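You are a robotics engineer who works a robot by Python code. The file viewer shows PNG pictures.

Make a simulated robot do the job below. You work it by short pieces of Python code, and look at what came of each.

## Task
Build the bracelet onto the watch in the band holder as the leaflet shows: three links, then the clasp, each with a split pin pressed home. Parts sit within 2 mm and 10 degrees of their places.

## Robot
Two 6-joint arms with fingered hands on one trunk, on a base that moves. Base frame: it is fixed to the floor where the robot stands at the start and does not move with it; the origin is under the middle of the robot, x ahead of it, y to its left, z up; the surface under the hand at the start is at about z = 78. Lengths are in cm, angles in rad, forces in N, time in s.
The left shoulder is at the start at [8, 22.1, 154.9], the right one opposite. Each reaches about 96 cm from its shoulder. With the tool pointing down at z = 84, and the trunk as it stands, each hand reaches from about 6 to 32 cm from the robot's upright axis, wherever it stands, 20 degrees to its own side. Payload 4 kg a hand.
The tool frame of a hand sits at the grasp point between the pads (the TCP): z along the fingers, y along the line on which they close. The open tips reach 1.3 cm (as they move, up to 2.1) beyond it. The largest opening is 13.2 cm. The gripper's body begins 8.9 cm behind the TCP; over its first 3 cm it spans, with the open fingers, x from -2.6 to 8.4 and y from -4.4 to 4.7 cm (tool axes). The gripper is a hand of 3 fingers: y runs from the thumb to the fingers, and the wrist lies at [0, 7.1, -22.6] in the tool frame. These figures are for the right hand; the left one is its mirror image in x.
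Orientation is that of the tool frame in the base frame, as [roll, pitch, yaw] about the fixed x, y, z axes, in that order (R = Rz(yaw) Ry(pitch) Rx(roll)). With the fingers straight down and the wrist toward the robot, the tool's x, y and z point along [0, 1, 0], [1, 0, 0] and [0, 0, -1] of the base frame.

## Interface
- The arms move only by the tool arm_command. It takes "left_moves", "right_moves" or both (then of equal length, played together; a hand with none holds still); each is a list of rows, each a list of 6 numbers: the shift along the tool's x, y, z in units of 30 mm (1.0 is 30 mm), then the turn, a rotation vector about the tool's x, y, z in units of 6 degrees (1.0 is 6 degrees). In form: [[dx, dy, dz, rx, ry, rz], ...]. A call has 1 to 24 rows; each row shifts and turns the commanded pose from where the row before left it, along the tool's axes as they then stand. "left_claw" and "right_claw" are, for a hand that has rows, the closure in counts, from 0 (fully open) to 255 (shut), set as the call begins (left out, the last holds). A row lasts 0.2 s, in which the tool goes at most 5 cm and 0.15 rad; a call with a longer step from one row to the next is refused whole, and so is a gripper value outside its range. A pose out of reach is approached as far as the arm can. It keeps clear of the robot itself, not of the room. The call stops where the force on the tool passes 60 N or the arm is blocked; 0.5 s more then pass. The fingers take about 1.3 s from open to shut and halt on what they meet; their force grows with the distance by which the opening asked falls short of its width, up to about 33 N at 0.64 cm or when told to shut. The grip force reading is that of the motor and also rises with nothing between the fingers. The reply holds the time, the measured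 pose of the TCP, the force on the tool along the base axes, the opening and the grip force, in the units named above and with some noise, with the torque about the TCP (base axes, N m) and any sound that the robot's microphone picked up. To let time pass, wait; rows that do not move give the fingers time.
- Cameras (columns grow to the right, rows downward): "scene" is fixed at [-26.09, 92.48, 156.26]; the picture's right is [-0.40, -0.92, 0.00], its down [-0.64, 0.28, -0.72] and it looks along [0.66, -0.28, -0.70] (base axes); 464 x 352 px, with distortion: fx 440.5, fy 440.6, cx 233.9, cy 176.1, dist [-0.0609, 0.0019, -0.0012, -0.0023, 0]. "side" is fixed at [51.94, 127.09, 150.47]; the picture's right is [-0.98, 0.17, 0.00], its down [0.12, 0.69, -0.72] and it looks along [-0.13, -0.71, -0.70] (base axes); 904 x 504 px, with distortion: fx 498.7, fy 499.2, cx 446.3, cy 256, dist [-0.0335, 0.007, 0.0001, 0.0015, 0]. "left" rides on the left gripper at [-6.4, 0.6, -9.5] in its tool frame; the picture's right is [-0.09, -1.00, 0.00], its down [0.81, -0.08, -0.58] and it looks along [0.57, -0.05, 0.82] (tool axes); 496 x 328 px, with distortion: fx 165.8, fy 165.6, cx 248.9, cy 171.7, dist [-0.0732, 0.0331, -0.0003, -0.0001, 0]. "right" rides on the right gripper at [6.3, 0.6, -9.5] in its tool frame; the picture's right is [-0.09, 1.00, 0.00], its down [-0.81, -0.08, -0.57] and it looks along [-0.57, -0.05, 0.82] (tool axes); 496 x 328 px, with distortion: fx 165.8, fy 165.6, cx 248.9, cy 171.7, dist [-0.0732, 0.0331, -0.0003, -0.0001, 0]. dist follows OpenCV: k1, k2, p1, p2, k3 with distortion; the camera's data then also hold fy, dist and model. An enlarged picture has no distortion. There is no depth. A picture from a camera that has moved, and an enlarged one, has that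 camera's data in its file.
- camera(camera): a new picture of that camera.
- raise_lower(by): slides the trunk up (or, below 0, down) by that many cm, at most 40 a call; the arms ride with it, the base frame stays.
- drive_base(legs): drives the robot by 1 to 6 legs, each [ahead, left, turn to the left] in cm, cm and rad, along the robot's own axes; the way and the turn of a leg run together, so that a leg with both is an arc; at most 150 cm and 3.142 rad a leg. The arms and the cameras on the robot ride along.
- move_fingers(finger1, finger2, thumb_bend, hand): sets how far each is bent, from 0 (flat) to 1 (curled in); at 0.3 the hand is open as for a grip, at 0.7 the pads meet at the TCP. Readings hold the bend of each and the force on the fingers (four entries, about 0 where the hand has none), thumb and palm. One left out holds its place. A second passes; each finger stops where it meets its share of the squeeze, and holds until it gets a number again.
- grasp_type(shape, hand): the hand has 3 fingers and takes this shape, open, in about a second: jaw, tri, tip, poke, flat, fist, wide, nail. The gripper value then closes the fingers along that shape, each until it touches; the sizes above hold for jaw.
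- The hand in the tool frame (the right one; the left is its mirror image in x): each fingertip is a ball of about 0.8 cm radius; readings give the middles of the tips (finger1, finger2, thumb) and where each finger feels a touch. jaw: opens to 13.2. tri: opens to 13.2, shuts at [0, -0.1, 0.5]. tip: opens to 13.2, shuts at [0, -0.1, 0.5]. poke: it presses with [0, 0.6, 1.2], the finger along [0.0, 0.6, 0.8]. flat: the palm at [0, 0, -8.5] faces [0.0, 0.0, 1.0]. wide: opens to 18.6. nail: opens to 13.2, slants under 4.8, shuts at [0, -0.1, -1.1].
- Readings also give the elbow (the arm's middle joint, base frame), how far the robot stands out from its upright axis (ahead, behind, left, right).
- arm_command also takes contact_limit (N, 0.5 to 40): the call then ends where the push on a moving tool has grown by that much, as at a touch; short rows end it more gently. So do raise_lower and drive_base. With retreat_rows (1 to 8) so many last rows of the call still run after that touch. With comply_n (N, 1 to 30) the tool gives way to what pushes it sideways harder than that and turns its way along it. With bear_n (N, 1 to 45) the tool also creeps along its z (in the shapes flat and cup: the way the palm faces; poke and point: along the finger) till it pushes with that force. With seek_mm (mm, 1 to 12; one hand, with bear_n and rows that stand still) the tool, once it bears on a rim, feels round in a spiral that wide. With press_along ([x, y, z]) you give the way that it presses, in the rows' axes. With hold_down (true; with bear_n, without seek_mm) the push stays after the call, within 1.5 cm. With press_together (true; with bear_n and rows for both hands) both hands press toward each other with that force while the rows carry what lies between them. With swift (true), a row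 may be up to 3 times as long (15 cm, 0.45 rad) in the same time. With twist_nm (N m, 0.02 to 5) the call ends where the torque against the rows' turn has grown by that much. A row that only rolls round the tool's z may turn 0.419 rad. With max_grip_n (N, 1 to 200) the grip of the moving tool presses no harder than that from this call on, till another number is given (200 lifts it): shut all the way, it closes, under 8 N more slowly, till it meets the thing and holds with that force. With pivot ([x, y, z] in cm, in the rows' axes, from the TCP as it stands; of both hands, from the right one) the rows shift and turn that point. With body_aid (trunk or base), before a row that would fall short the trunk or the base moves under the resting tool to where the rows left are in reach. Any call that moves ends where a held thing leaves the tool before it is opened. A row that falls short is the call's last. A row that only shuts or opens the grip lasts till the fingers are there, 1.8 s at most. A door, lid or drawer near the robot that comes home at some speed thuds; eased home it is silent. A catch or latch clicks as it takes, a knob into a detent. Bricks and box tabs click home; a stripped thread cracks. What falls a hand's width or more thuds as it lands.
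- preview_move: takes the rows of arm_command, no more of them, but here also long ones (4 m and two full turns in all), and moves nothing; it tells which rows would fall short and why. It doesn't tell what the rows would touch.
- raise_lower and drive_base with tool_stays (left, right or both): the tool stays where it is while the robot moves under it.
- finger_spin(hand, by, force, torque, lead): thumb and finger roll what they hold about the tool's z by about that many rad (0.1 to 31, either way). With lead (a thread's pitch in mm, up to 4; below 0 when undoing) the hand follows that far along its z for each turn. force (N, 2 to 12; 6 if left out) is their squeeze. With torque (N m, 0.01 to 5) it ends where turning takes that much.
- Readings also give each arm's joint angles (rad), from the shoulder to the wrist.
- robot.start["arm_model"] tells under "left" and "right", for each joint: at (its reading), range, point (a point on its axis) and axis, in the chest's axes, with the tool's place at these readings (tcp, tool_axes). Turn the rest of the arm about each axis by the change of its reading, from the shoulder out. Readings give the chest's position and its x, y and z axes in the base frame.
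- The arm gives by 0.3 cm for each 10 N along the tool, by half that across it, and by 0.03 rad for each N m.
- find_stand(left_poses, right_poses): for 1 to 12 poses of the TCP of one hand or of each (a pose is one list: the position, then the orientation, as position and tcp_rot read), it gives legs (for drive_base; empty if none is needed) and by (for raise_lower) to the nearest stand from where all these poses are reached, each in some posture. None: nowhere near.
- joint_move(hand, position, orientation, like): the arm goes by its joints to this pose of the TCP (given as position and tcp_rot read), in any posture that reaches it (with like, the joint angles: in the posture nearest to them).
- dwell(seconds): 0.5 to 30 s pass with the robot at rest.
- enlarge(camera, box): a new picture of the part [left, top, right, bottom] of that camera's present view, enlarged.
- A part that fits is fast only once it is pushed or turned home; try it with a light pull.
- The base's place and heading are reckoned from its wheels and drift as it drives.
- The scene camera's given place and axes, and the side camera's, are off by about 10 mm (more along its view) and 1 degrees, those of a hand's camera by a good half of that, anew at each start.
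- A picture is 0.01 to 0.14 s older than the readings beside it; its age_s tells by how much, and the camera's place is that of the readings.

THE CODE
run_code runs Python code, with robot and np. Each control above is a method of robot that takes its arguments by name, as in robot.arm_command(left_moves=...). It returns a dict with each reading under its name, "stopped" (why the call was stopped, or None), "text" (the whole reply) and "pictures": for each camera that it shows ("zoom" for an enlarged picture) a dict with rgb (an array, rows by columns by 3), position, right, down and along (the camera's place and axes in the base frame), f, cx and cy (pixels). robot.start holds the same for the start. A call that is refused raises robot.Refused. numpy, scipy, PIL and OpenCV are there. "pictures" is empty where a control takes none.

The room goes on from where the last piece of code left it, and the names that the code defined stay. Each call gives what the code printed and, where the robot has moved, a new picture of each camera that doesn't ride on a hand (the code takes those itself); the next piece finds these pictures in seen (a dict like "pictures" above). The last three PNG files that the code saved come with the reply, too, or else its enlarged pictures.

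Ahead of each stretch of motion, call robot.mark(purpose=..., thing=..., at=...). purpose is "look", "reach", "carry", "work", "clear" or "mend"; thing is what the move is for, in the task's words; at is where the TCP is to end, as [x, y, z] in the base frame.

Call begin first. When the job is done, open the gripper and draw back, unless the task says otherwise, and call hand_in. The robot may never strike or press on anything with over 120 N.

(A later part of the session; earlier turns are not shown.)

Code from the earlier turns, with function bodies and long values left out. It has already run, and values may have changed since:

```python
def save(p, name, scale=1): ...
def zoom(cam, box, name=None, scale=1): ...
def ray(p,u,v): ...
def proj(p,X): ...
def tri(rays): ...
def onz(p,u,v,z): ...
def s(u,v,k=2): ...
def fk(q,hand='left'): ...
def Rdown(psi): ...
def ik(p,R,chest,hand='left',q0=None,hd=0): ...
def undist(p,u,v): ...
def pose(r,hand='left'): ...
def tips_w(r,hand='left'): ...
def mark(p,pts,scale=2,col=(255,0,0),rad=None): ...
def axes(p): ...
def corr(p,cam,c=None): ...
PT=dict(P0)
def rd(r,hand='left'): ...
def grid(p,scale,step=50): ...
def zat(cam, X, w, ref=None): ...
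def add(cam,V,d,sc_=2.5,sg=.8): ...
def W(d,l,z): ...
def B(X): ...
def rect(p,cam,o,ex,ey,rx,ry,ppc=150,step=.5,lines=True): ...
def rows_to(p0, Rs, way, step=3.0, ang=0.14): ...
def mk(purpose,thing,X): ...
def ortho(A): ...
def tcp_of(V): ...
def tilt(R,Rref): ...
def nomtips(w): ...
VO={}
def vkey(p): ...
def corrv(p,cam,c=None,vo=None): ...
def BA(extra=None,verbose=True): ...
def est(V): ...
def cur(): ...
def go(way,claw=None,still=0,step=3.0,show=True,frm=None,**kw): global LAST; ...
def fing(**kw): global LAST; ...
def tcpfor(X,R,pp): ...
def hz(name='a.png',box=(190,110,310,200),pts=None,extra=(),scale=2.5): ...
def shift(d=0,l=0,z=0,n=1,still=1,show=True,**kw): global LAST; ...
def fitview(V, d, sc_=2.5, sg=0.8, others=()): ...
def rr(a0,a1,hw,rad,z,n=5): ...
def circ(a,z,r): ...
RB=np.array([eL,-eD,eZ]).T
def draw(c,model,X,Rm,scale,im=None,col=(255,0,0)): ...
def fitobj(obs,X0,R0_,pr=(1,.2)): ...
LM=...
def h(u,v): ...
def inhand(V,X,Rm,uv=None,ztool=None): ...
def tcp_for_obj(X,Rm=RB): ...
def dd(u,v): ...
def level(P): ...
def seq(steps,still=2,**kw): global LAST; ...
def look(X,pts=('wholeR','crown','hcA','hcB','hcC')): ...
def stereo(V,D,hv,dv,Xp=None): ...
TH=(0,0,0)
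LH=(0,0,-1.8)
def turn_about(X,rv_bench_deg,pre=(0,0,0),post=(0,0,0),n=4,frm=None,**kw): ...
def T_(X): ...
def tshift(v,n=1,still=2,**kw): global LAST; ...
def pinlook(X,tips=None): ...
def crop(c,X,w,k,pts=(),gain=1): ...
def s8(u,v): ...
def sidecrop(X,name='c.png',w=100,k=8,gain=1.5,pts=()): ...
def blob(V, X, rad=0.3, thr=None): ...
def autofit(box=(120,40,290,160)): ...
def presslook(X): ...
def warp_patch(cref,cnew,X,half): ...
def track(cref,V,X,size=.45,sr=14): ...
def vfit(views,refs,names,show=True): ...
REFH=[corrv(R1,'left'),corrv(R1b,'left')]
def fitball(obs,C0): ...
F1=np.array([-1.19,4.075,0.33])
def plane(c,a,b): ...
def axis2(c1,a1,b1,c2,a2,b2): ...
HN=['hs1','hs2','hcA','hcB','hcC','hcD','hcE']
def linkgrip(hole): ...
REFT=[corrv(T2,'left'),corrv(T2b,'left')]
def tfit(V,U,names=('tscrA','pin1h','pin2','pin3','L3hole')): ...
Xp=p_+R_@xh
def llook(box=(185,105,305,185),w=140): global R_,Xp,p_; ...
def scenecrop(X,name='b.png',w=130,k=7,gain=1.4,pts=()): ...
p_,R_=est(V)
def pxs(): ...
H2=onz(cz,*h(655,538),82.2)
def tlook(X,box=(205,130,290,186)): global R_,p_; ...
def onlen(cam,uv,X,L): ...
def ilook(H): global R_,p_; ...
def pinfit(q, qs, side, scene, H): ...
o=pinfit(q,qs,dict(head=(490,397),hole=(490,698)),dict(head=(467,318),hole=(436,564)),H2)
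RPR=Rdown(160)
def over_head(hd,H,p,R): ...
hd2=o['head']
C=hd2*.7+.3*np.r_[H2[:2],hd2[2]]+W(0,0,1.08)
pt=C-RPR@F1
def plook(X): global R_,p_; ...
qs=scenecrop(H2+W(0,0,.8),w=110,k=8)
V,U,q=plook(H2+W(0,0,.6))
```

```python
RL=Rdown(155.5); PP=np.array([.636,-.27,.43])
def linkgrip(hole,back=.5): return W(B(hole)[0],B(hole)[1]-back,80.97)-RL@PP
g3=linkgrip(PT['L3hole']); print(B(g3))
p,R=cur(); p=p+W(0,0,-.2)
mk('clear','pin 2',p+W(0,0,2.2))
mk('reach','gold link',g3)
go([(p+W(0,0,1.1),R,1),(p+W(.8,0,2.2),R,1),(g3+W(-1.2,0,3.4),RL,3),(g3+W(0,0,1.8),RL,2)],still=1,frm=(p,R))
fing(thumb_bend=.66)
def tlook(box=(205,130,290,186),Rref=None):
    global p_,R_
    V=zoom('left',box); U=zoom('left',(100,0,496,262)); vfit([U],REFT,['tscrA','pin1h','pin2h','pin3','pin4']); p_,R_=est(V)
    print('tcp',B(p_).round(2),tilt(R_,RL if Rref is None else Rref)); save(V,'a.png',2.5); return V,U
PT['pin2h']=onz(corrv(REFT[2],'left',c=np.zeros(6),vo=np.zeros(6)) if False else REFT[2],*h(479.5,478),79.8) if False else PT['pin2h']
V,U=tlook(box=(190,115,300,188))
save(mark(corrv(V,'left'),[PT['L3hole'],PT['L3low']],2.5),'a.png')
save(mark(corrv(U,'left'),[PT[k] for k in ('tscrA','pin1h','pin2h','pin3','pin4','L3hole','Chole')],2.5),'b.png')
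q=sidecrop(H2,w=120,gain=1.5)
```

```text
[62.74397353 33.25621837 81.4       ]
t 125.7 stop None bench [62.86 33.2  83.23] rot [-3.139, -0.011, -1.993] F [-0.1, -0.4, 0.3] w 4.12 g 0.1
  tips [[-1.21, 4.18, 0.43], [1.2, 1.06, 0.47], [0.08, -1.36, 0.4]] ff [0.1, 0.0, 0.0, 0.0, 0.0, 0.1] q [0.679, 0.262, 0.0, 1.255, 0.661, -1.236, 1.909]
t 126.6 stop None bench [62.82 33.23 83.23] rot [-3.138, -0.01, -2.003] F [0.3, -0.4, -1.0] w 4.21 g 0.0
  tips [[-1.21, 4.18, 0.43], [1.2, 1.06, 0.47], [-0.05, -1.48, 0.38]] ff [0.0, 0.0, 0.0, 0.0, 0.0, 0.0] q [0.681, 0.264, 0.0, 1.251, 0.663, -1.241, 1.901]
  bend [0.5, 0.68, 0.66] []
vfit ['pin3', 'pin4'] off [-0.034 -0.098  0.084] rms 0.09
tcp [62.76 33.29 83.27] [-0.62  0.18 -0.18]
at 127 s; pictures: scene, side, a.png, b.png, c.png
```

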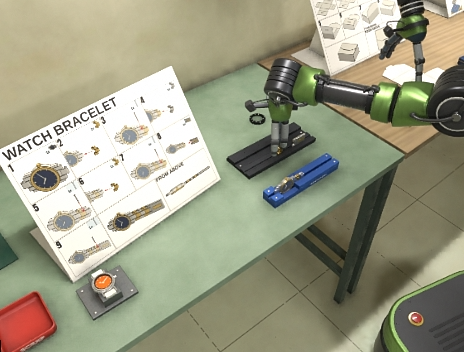

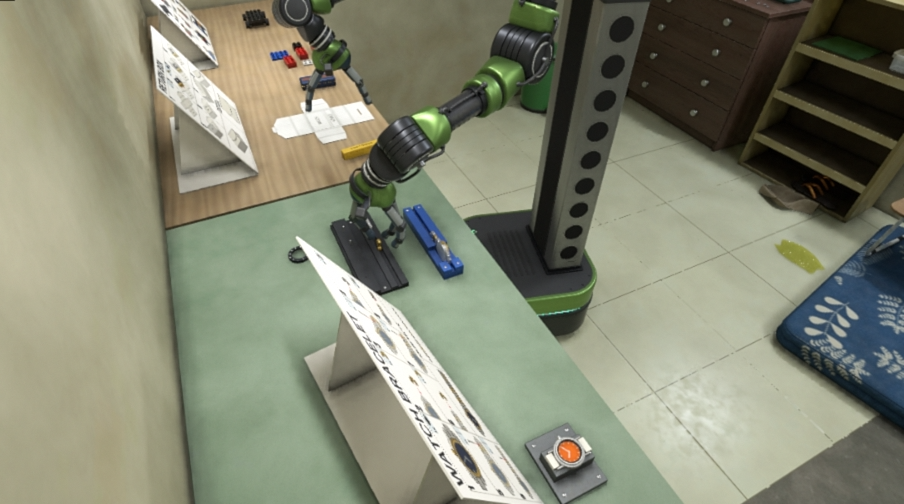

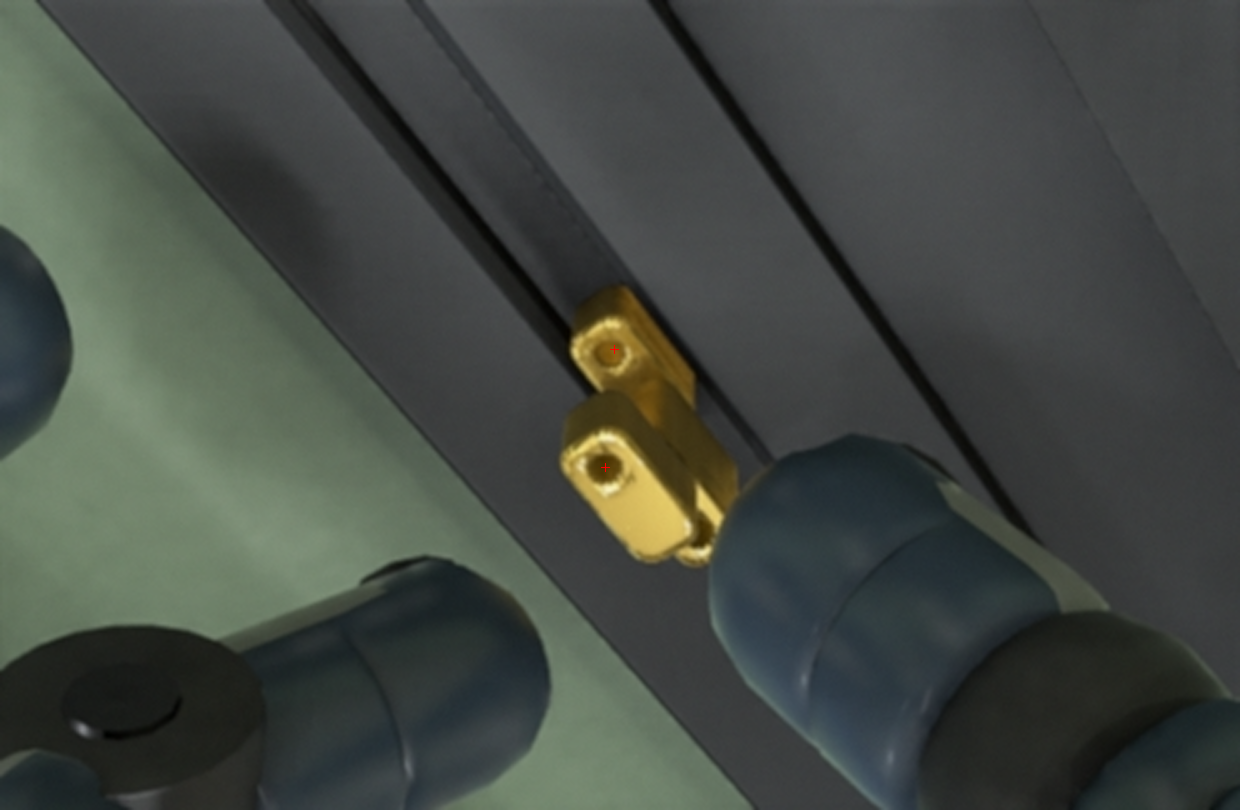

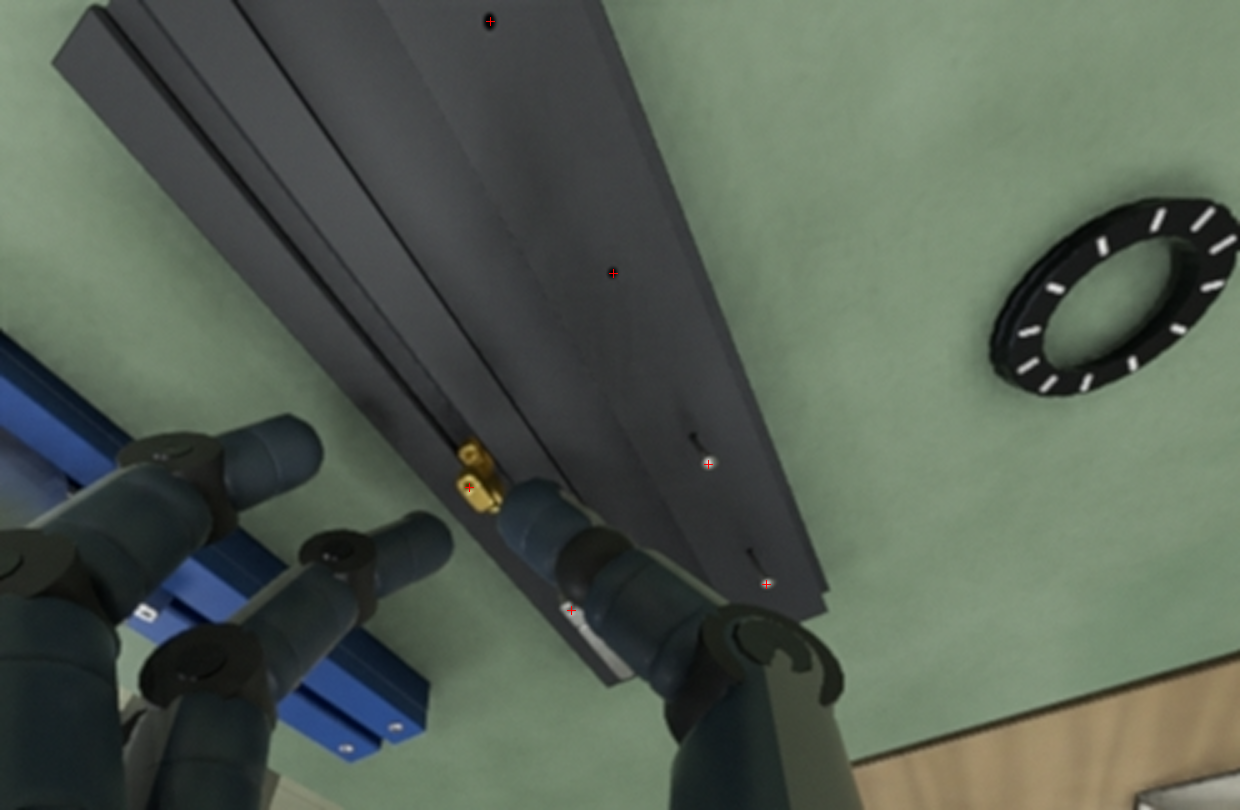

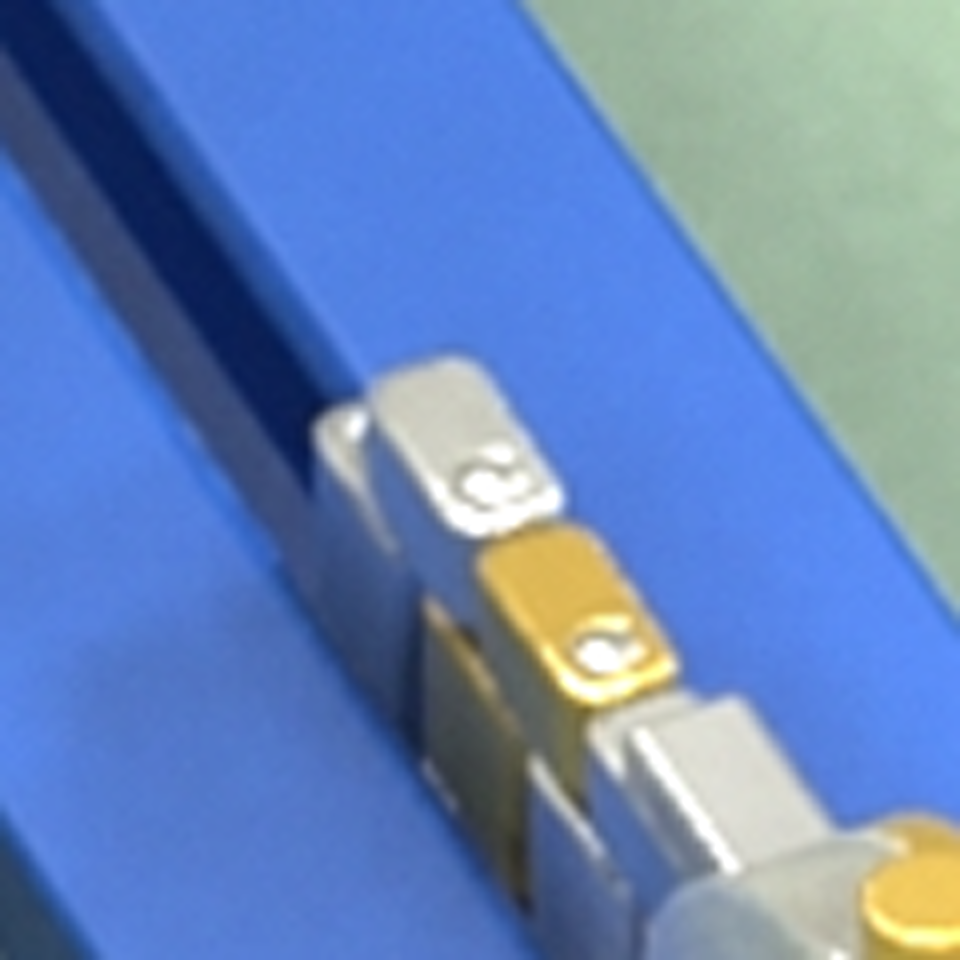

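```python
fitview(V,{'L3hole':(604,468)},others=[(U,{'pin1h':(489,21),'pin2h':(613,273),'pin3':(709,463),'pin4':(767,584)})])
REFT=[corrv(U,'left')]+REFT[1:]; p_,R_=est(V)
go([(g3+W(0,0,.8),RL,1),(g3,RL,2)],still=2,frm=(p_,R_))
V,U=tlook(box=(190,115,300,188)); print('mid of link in tool',T_(PT['L3hole']+W(0,-.5,-.34)),'err bench',B(g3-p_).round(2))
save(mark(corrv(V,'left'),[PT['L3hole'],PT['L3low']],2.5),'a.png')
```

```text
view off [-0.027 -0.095  0.067] res [ 0.1  0.3  0.2 -0.2  0.2 -0.1 -0.3  0.4 -0.3 -0. ]
t 127.7 stop None bench [62.73 33.06 81.21] rot [-3.14, 0.005, -1.996] F [-0.3, -0.6, -0.1] w 4.21 g 0.1
  tips [[-1.21, 4.18, 0.43], [1.2, 1.06, 0.47], [-0.05, -1.48, 0.38]] ff [0.0, 0.0, 0.0, 0.1, 0.1, 0.0] q [0.675, 0.262, 0.0, 1.197, 0.668, -1.18, 1.866]
vfit ['pin2h', 'pin3', 'pin4'] off [-0.019 -0.153 -0.297] rms 4.21
tcp [62.74 33.11 81.05] [ 0.3  -0.31  0.09]
mid of link in tool [ 0.521 -0.183  0.072] err bench [0.01 0.14 0.35]
at 128 s; pictures: scene, side, a.png
```

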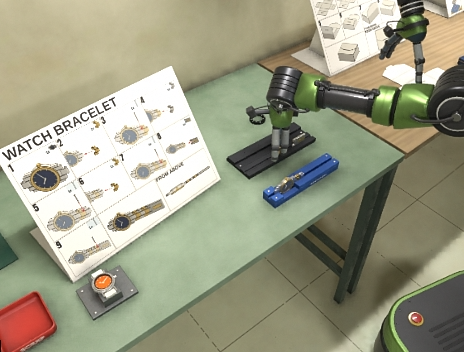

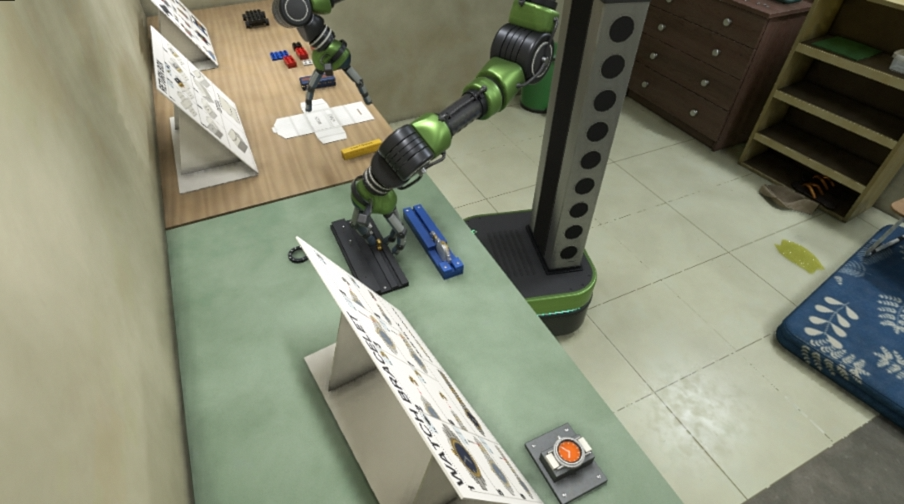

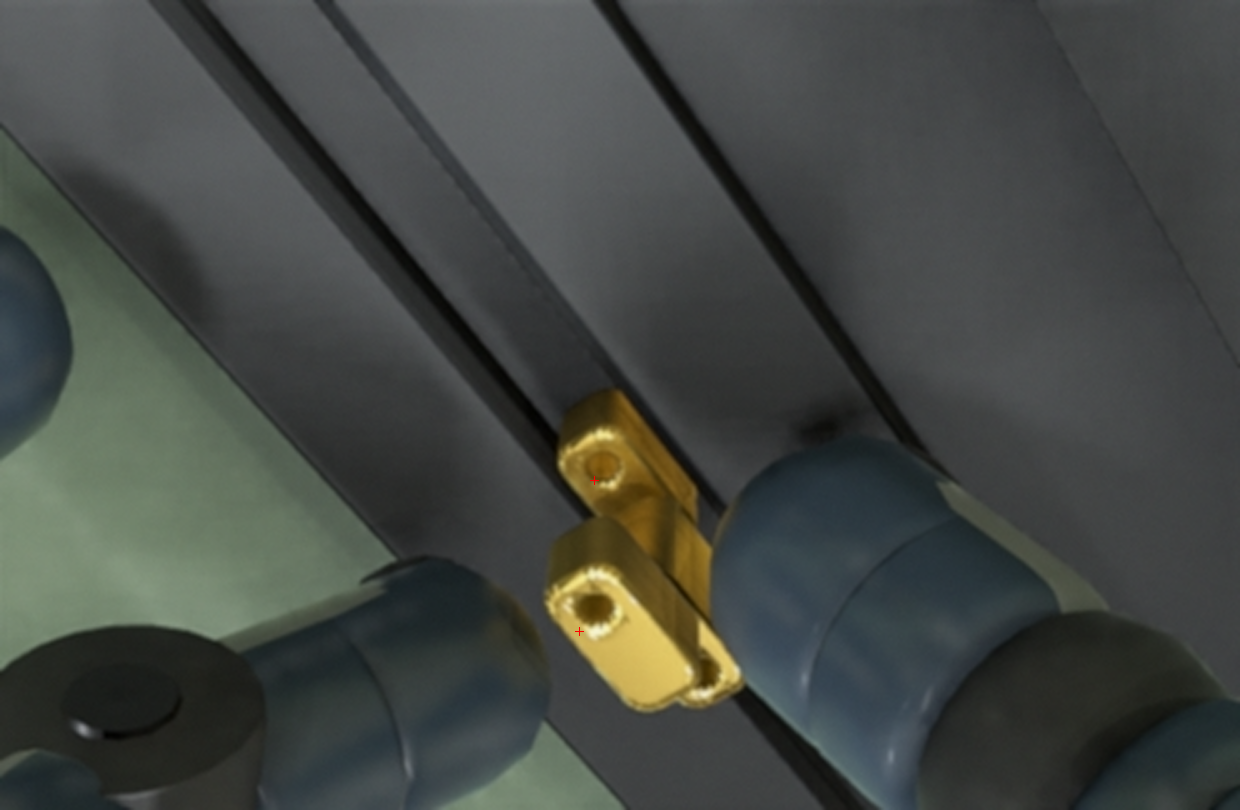

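```python
REFT=REFT[:1]; VO.pop(vkey(V))
dq={k:tuple((track(REFT[0],U,PT[k])[0]+.5)*2.5-.5) for k in ('pin2h','pin3','pin4') if track(REFT[0],U,PT[k]) is not None}; print(dq)
fitview(V,{'L3hole':(596,607)},others=[(U,dq)]); p_,R_=est(V)
print(B(p_).round(2),'mid of link in tool',T_(PT['L3hole']+W(0,-.5,-.34)),'err bench',B(g3-p_).round(2))
```

```text
{'pin2h': (np.float64(634.5118317004591), np.float64(283.70396737123275)), 'pin3': (np.float64(740.0250662369906), np.float64(501.932814081755))}
view off [-0.059 -0.03   0.031] res [-0.   0.2 -0.   0.1 -0.  -0.3]
[62.7  33.21 81.39] mid of link in tool [ 0.57  -0.273  0.416] err bench [0.05 0.05 0.01]
at 128 s; pictures: none, as the robot has not moved
```

```python
fing(finger2=.724,thumb_bend=.696)
V,U=tlook(box=(190,115,300,188)); c=corrv(V,'left')
q=sidecrop(PT['L3hole']-np.array([0,0,.8]),w=120,gain=1.8)
```

```text
t 129.1 stop None bench [62.76 33.05 81.19] rot [-3.14, 0.005, -1.996] F [-0.8, 0.6, 0.3] w 3.73 g 3.7
  tips [[-1.21, 4.18, 0.43], [1.22, 0.5, 0.43], [0.02, -1.04, 0.42]] ff [0.0, 3.3, 0.0, 0.0, 3.3, 0.1] q [0.674, 0.264, 0.0, 1.196, 0.668, -1.178, 1.866]
  bend [0.5, 0.72, 0.69] [('left_touch', [None, [0.84, 0.02, 0.42], [0.51, -0.46, 0.36]])]
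vfit ['pin2h', 'pin3', 'pin4'] off [-0.066 -0.034  0.017] rms 0.07
tcp [62.72 33.18 81.36] [ 0.15 -0.28  0.12]
at 129 s; pictures: scene, side, a.png, c.png
```

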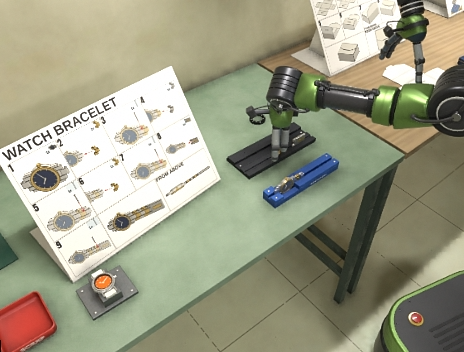

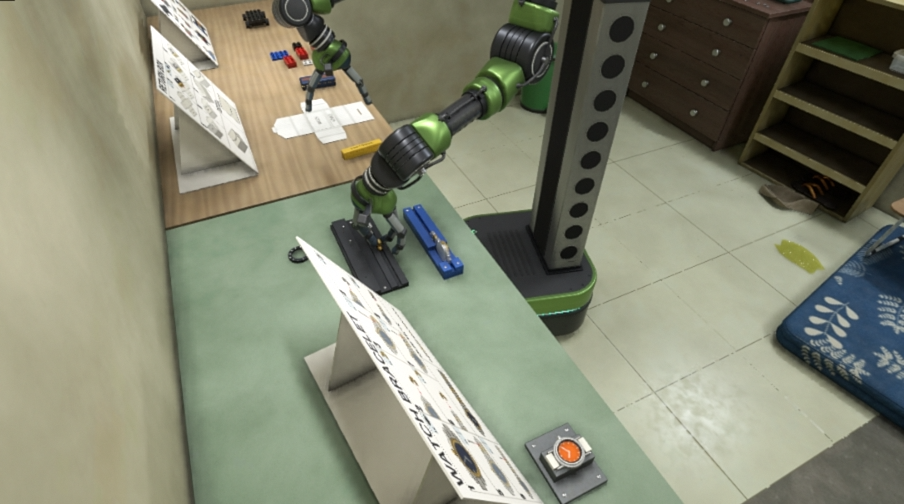

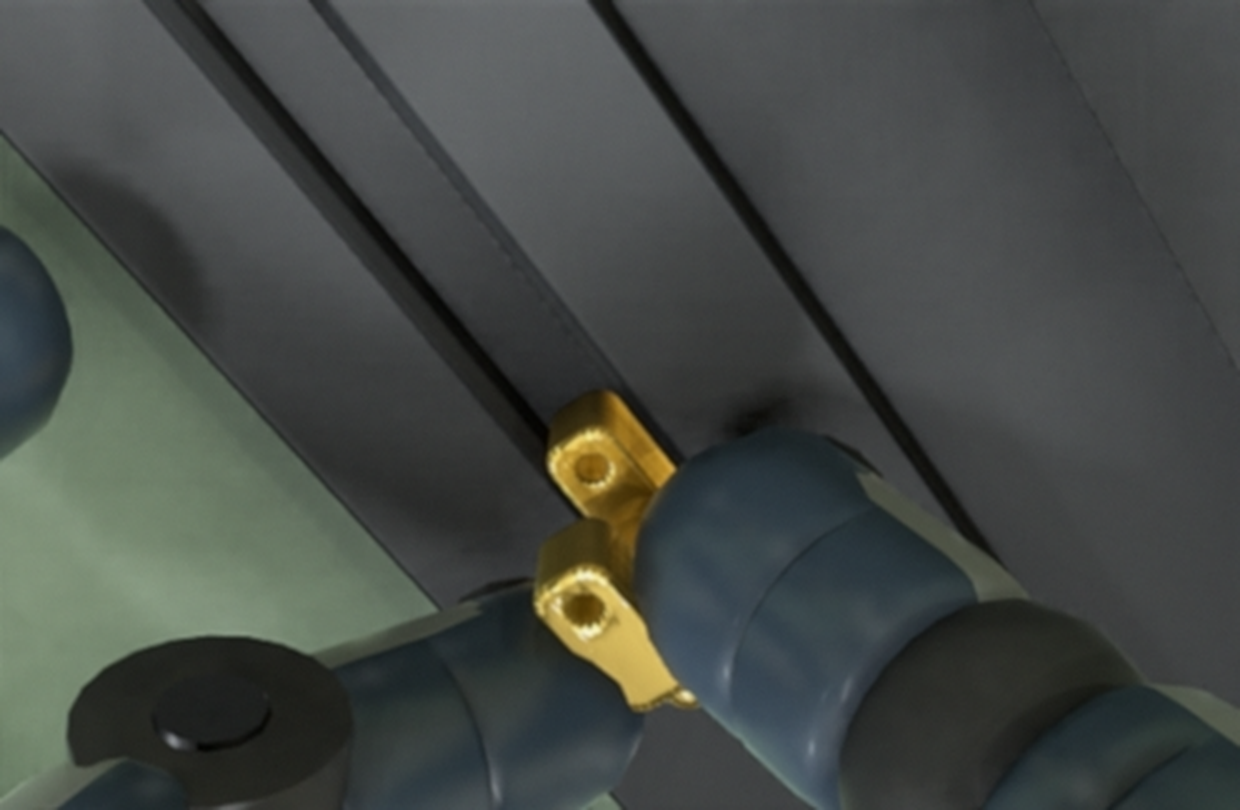

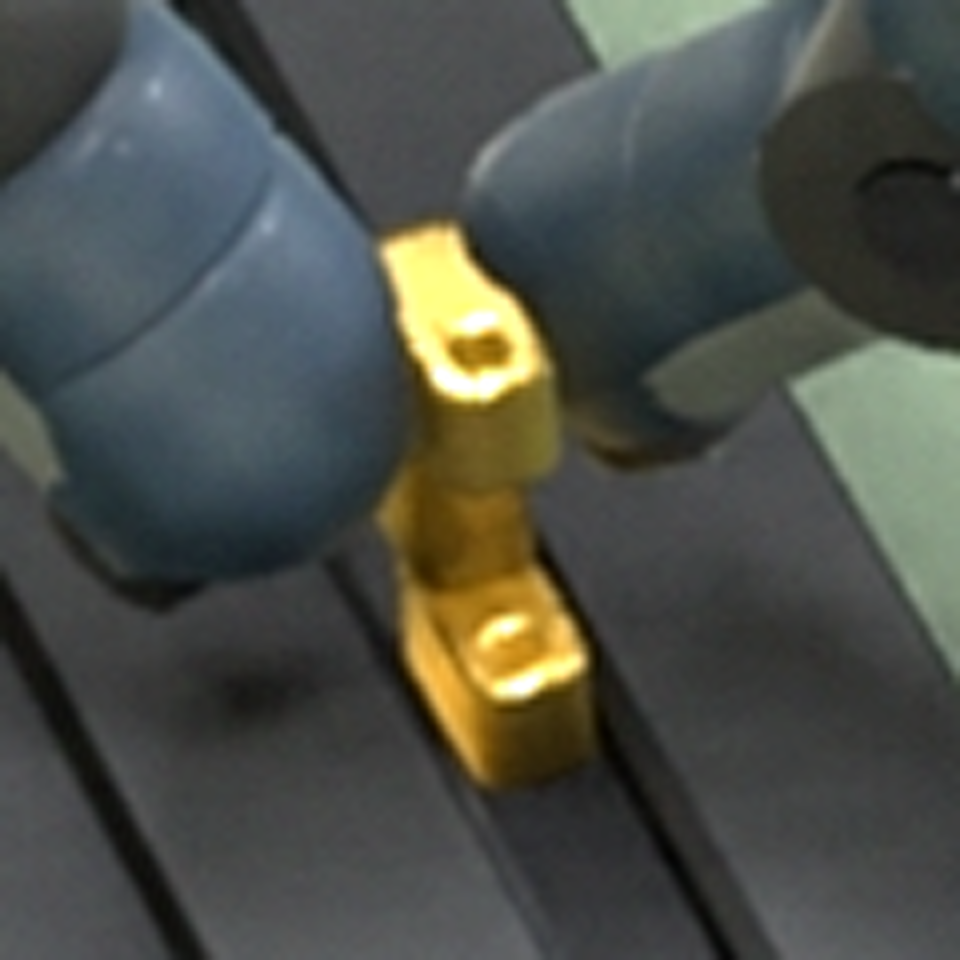

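```python
obs=[(c,TH,h(584,609),.8),(c,LH,h(594,468),.8),(q,TH,s8(479,343),.5),(q,LH,s8(512,645),.7),(c,(-.85,0,0),h(660,702),3),(q,(-.85,0,0),s8(420,232),1.5)]
X,Rm=fitobj(obs,PT['L3hole'],RB,pr=(.1,.05)); xh,Rh=inhand(V,X,Rm); print(xh.round(3))
xh,_=inhand(V,X,Rm,ztool=p_[2]-81.36); print(xh.round(3))
pe,Re=tcp_for_obj(W(51.58,34.35,83.45)); print(B(pe).round(2),tilt(Re,RL))
mk('carry','gold link',pe+W(0,.85,-1.25))
p,R=p_,R_
go([(p+W(0,0,.5),R,1),(p+W(0,0,1.7),R,1),(p+W(-1.5,0,3.2),R,1),(pe+W(2.0,0,1.6),Re,3),(pe+W(0.2,0,1.1),Re,1),(pe,Re,2)],still=2,frm=(p,R))
HN=['hs1','hs2','hcA','hcB','hcC','hcD','hcE']
def llook(box=(185,105,305,185)):
    global p_,R_,Xp
    V=zoom('left',box); U=zoom('left',(40,0,340,198)); vfit([U],REFH,HN); p_,R_=est(V); Xp=p_+R_@xh
    print('pred link',B(Xp).round(2),tilt(R_@Rh,RB))
    save(V,'a.png',2.5); save(mark(corrv(U,'left'),[PT[k] for k in HN],2.5),'b.png')
    q=sidecrop(Xp+W(0,.5,-1.0),w=120,gain=1.5); return V,U,q
V,U,q=llook(); c=pxs()
```

```text
obj [62.53 33.14 81.36] rot about D,L,Z [-0.6   0.36 -0.82] sd [0.01 0.03 0.03] [0.6 0.5 1.9] res [-0.3  0.6 -0.   0.2 -0.4  0.7 -0.   0.6 -0.1 -0.  -0.6 -0.5]
[ 0.156  0.124 -0.004]
[ 0.156  0.124 -0.005]
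[51.77 34.39 83.45] [ 0.75 -0.64  0.94]
t 131.3 stop None bench [51.81 34.49 83.53] rot [3.139, 0.015, -1.983] F [0.6, 0.1, 0.0] w 3.72 g 3.1
  tips [[-1.21, 4.18, 0.43], [1.22, 0.5, 0.43], [0.02, -1.04, 0.42]] ff [0.0, 3.3, 0.0, 0.0, 3.2, 0.0] q [0.813, -0.012, 0.0, 1.602, 0.66, -1.354, 1.84]
vfit ['hs2', 'hcA', 'hcB', 'hcC', 'hcE'] off [0.046 0.007 0.093] rms 0.87
pred link [51.66 34.46 83.38] [0.21 0.21 0.11]
hand px [587. 658.] [597. 529.] side px [439. 246.] [446. 559.]
at 131 s; pictures: scene, side, a.png, b.png, c.png
```

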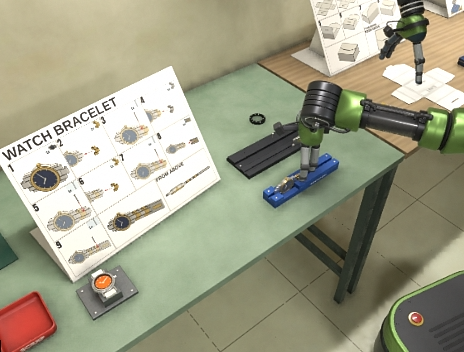

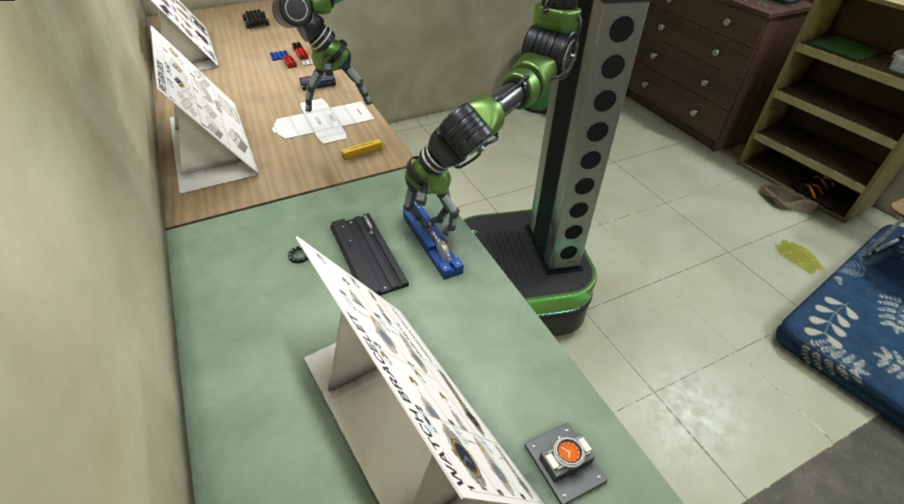

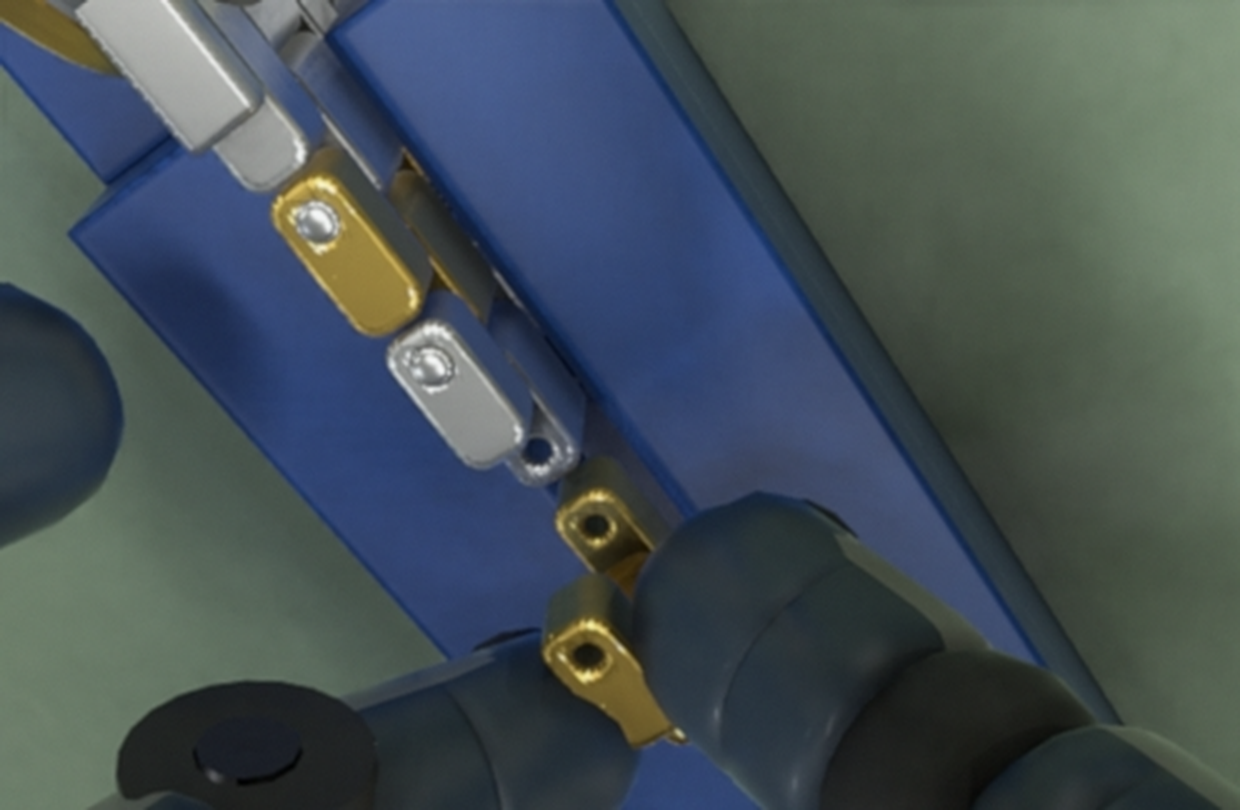

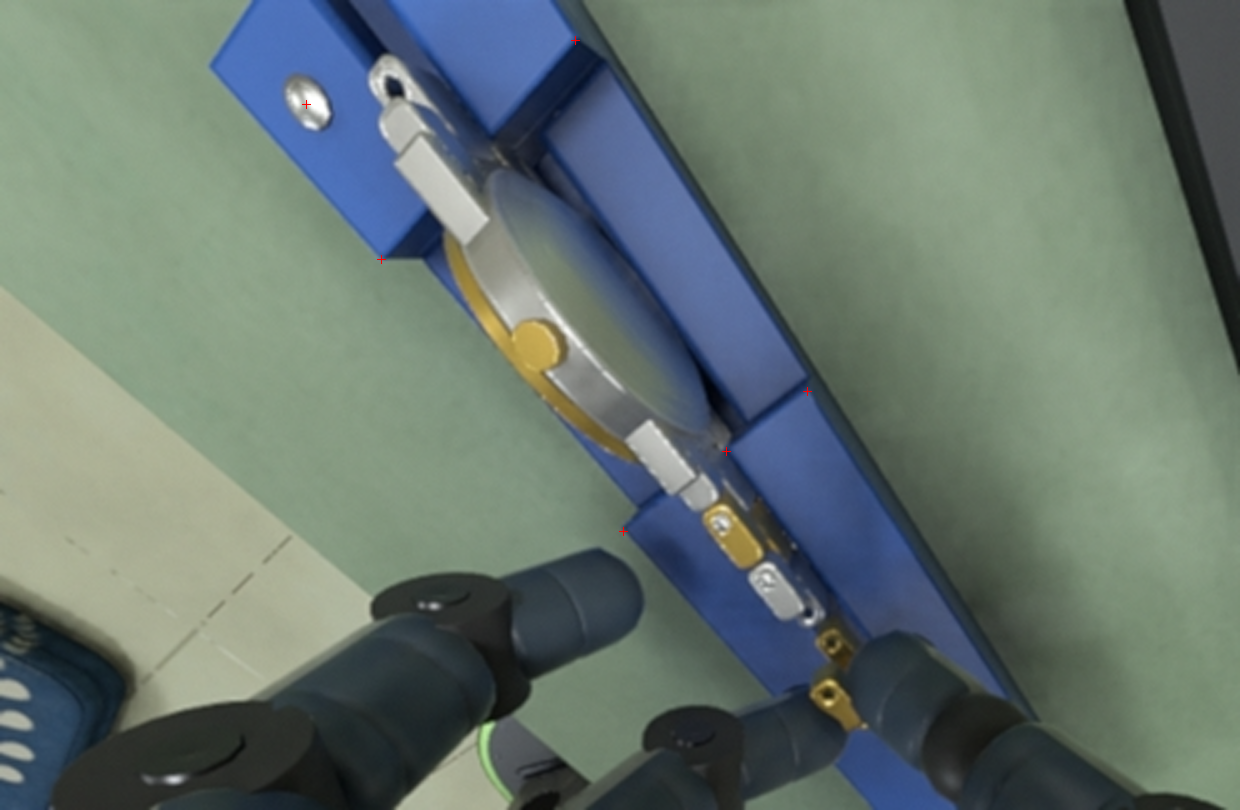

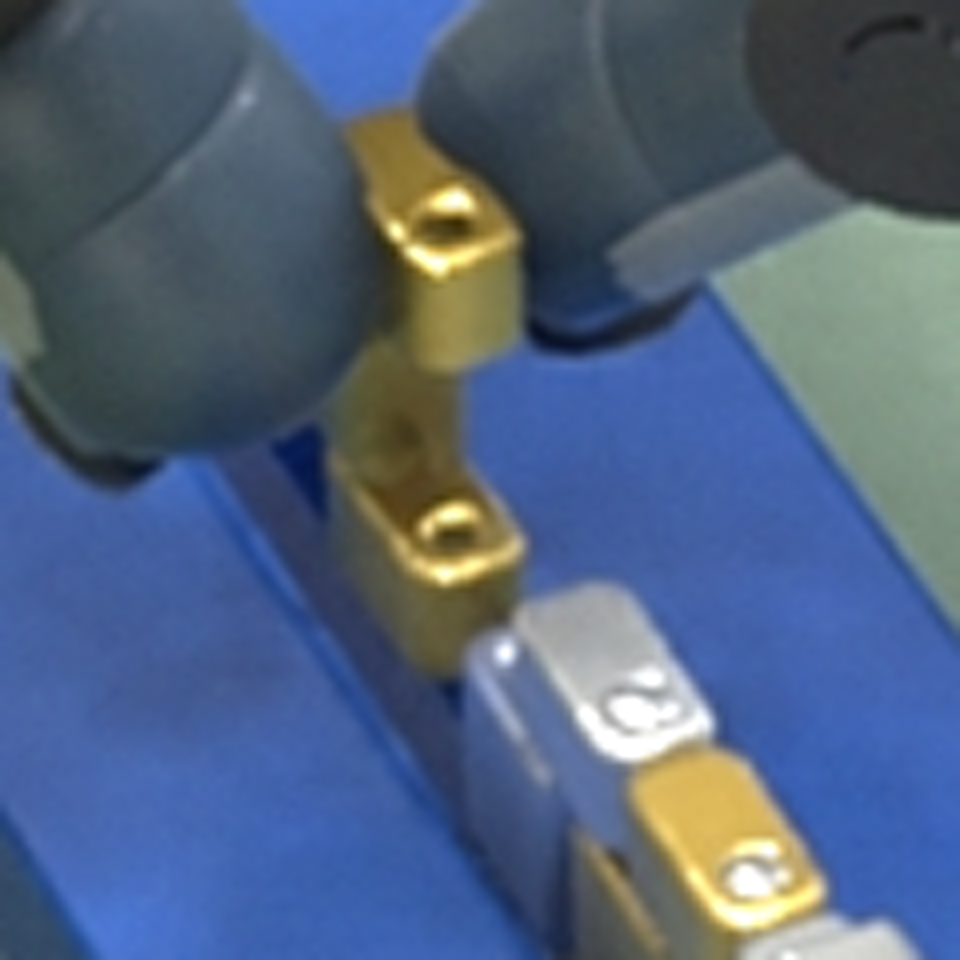

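```python
PT['P1']=W(51.578,37.585,82.21); VO.pop(vkey(V))
fitview(V,{'hcB':(331,36),'hcC':(70,235),'P1':(316,222)},others=[(U,{'hs2':(308,102),'hcE':(381,259),'hcD':(575,41),'hcA':(807,388)})])
c=corrv(V,'left'); p_,R_=est(V); Xp=p_+R_@xh; print('pred',B(Xp).round(2),tilt(R_@Rh,RB))
PT['P2']=onz(c,*h(431,367),82.21); print('P2',B(PT['P2']).round(3),B(onz(q,*s8(641,708),82.21)).round(3),'tab',B(onz(c,*h(537,451),81.52)).round(3))
REFH=[corrv(U,'left'),c]
obs=[(c,TH,h(587,656),.8),(c,LH,h(596,525),.8),(q,TH,s8(446,220),.5),(q,LH,s8(450,531),.5),(c,(-.85,0,0),h(660,740),3),(q,(-.85,0,0),s8(380,117),1.5)]
X,Rm=fitobj(obs,Xp,RB); print(inhand(V,X,Rm)[0].round(3))
qs=scenecrop(W(51.57,35.3,82.3)); save(draw(qs,LM,X,Rm,7),'a.png')
```

```text
view off [ 0.018 -0.012  0.142] res [-0.6 -1.3  0.3  0.2 -0.1  1.6 -0.1  0.5  0.5 -0.2  0.2 -1.2  0.3  0.1]
pred [51.61 34.44 83.44] [ 0.15  0.19 -0.08]
P2 [51.591 36.381 82.21 ] [51.576 36.401 82.21 ] tab [51.577 35.204 81.52 ]
obj [51.68 34.55 83.6 ] rot about D,L,Z [ 0.07  0.22 -1.08] sd [0.01 0.03 0.03] [0.6 0.5 2.7] res [-0.8  0.2 -0.3  0.5 -1.   0.2 -0.3  0.9 -0.8  0.3 -1.1 -0.8]
[ 0.029  0.138 -0.167]
at 131 s; pictures: b.png, a.png
```

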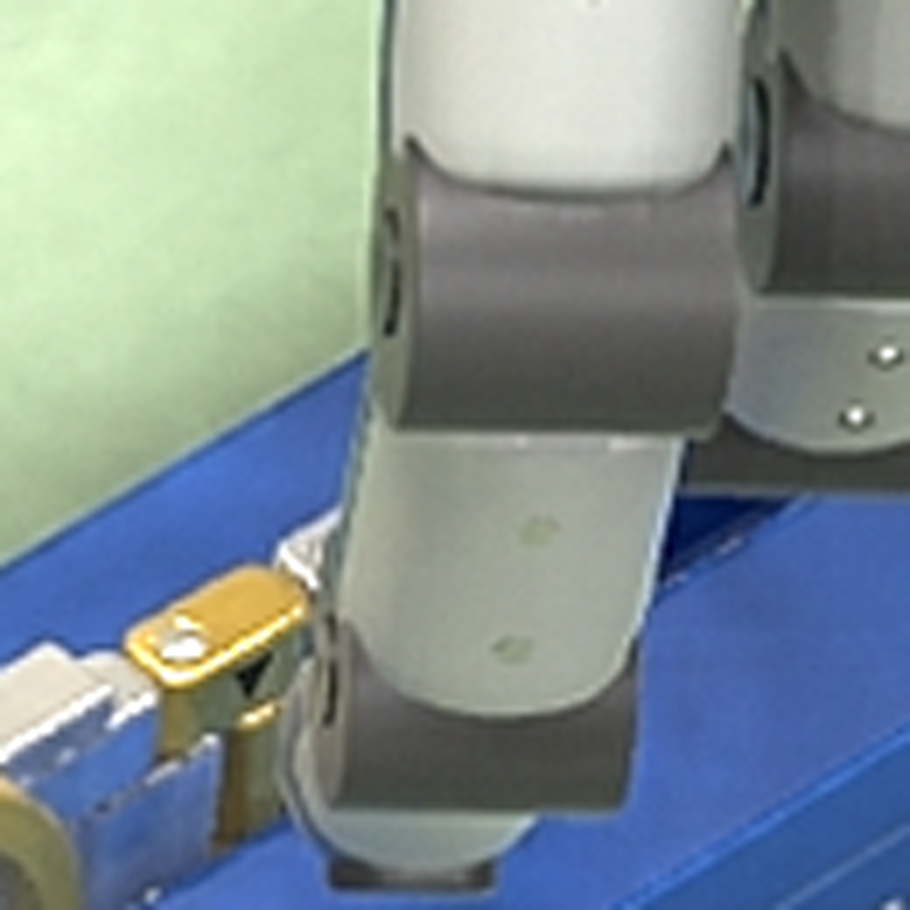

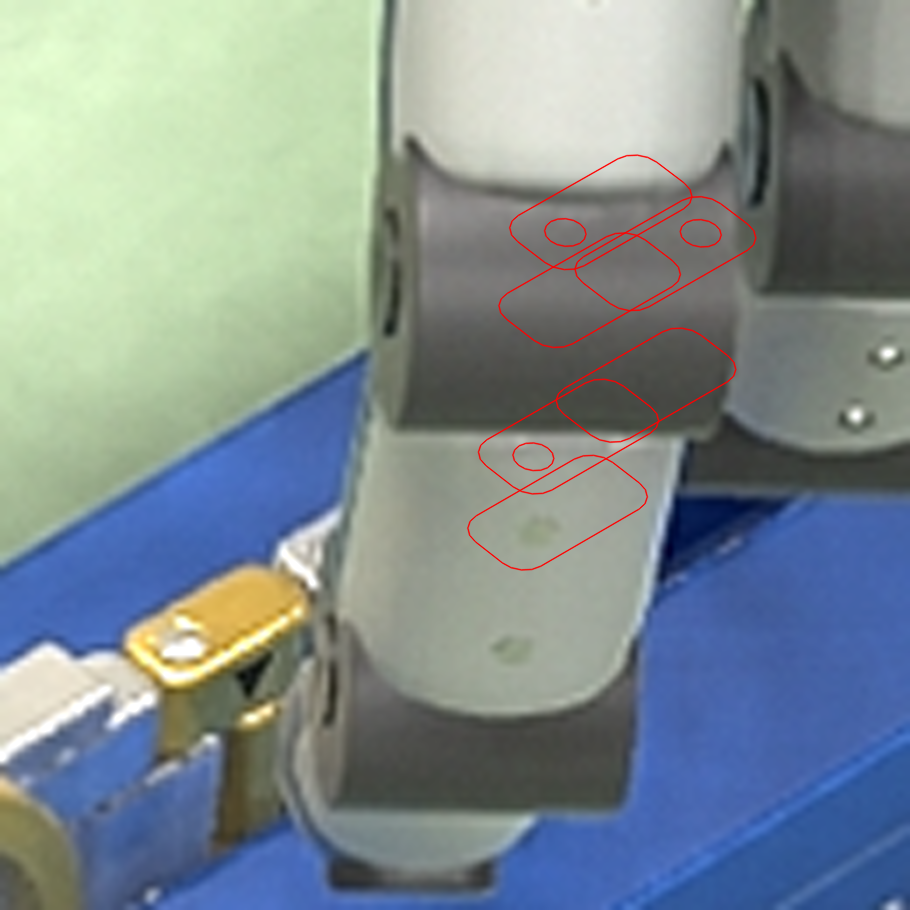

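```python
xh,Rh=inhand(V,X,Rm,ztool=-.095); Xc=B(p_+R_@xh); print(Xc)
HN=['hs2','hcA','hcB','hcC','hcD','hcE','P1','P2']
def llook(box=(185,105,305,185)):
    global p_,R_,Xp
    V=zoom('left',box); U=zoom('left',(40,0,340,198)); vfit([U,V],REFH,HN); p_,R_=est(V); Xp=p_+R_@xh
    print('pred link',B(Xp).round(2),tilt(R_@Rh,RB))
    save(V,'a.png',2.5); q=sidecrop(Xp+W(0,.5,-1.0),w=120,gain=1.5); return V,U,q
d=np.array([51.58,34.45,83.2])-Xc
seq([(*d,2)],still=2)
V,U,q=llook(); c=pxs()
```

```text
[51.6486527  34.50787675 83.52728592]
t 132.2 stop None bench [51.66 34.55 83.03] rot [3.139, 0.015, -1.981] F [-0.7, 0.4, 0.7] w 3.72 g 3.1
  tips [[-1.21, 4.18, 0.43], [1.22, 0.5, 0.43], [0.02, -1.04, 0.42]] ff [0.0, 3.4, 0.1, 0.1, 3.3, 0.0] q [0.813, -0.012, 0.0, 1.59, 0.661, -1.344, 1.833]
  meanF bench [-0.1   0.07  0.34]
   [None, [0.8, 0.01, 0.45], [0.52, -0.52, 0.43]] []
vfit ['hs2', 'hcA', 'hcB', 'hcC', 'hcE', 'P1', 'P2', 'P1', 'P2'] off [-0.021 -0.037  0.024] rms 0.36
pred link [51.58 34.46 83.13] [ 0.03  0.23 -1.04]
hand px [585. 657.] [595. 527.] side px [437. 245.] [443. 556.]
at 132 s; pictures: scene, side, a.png, c.png
```

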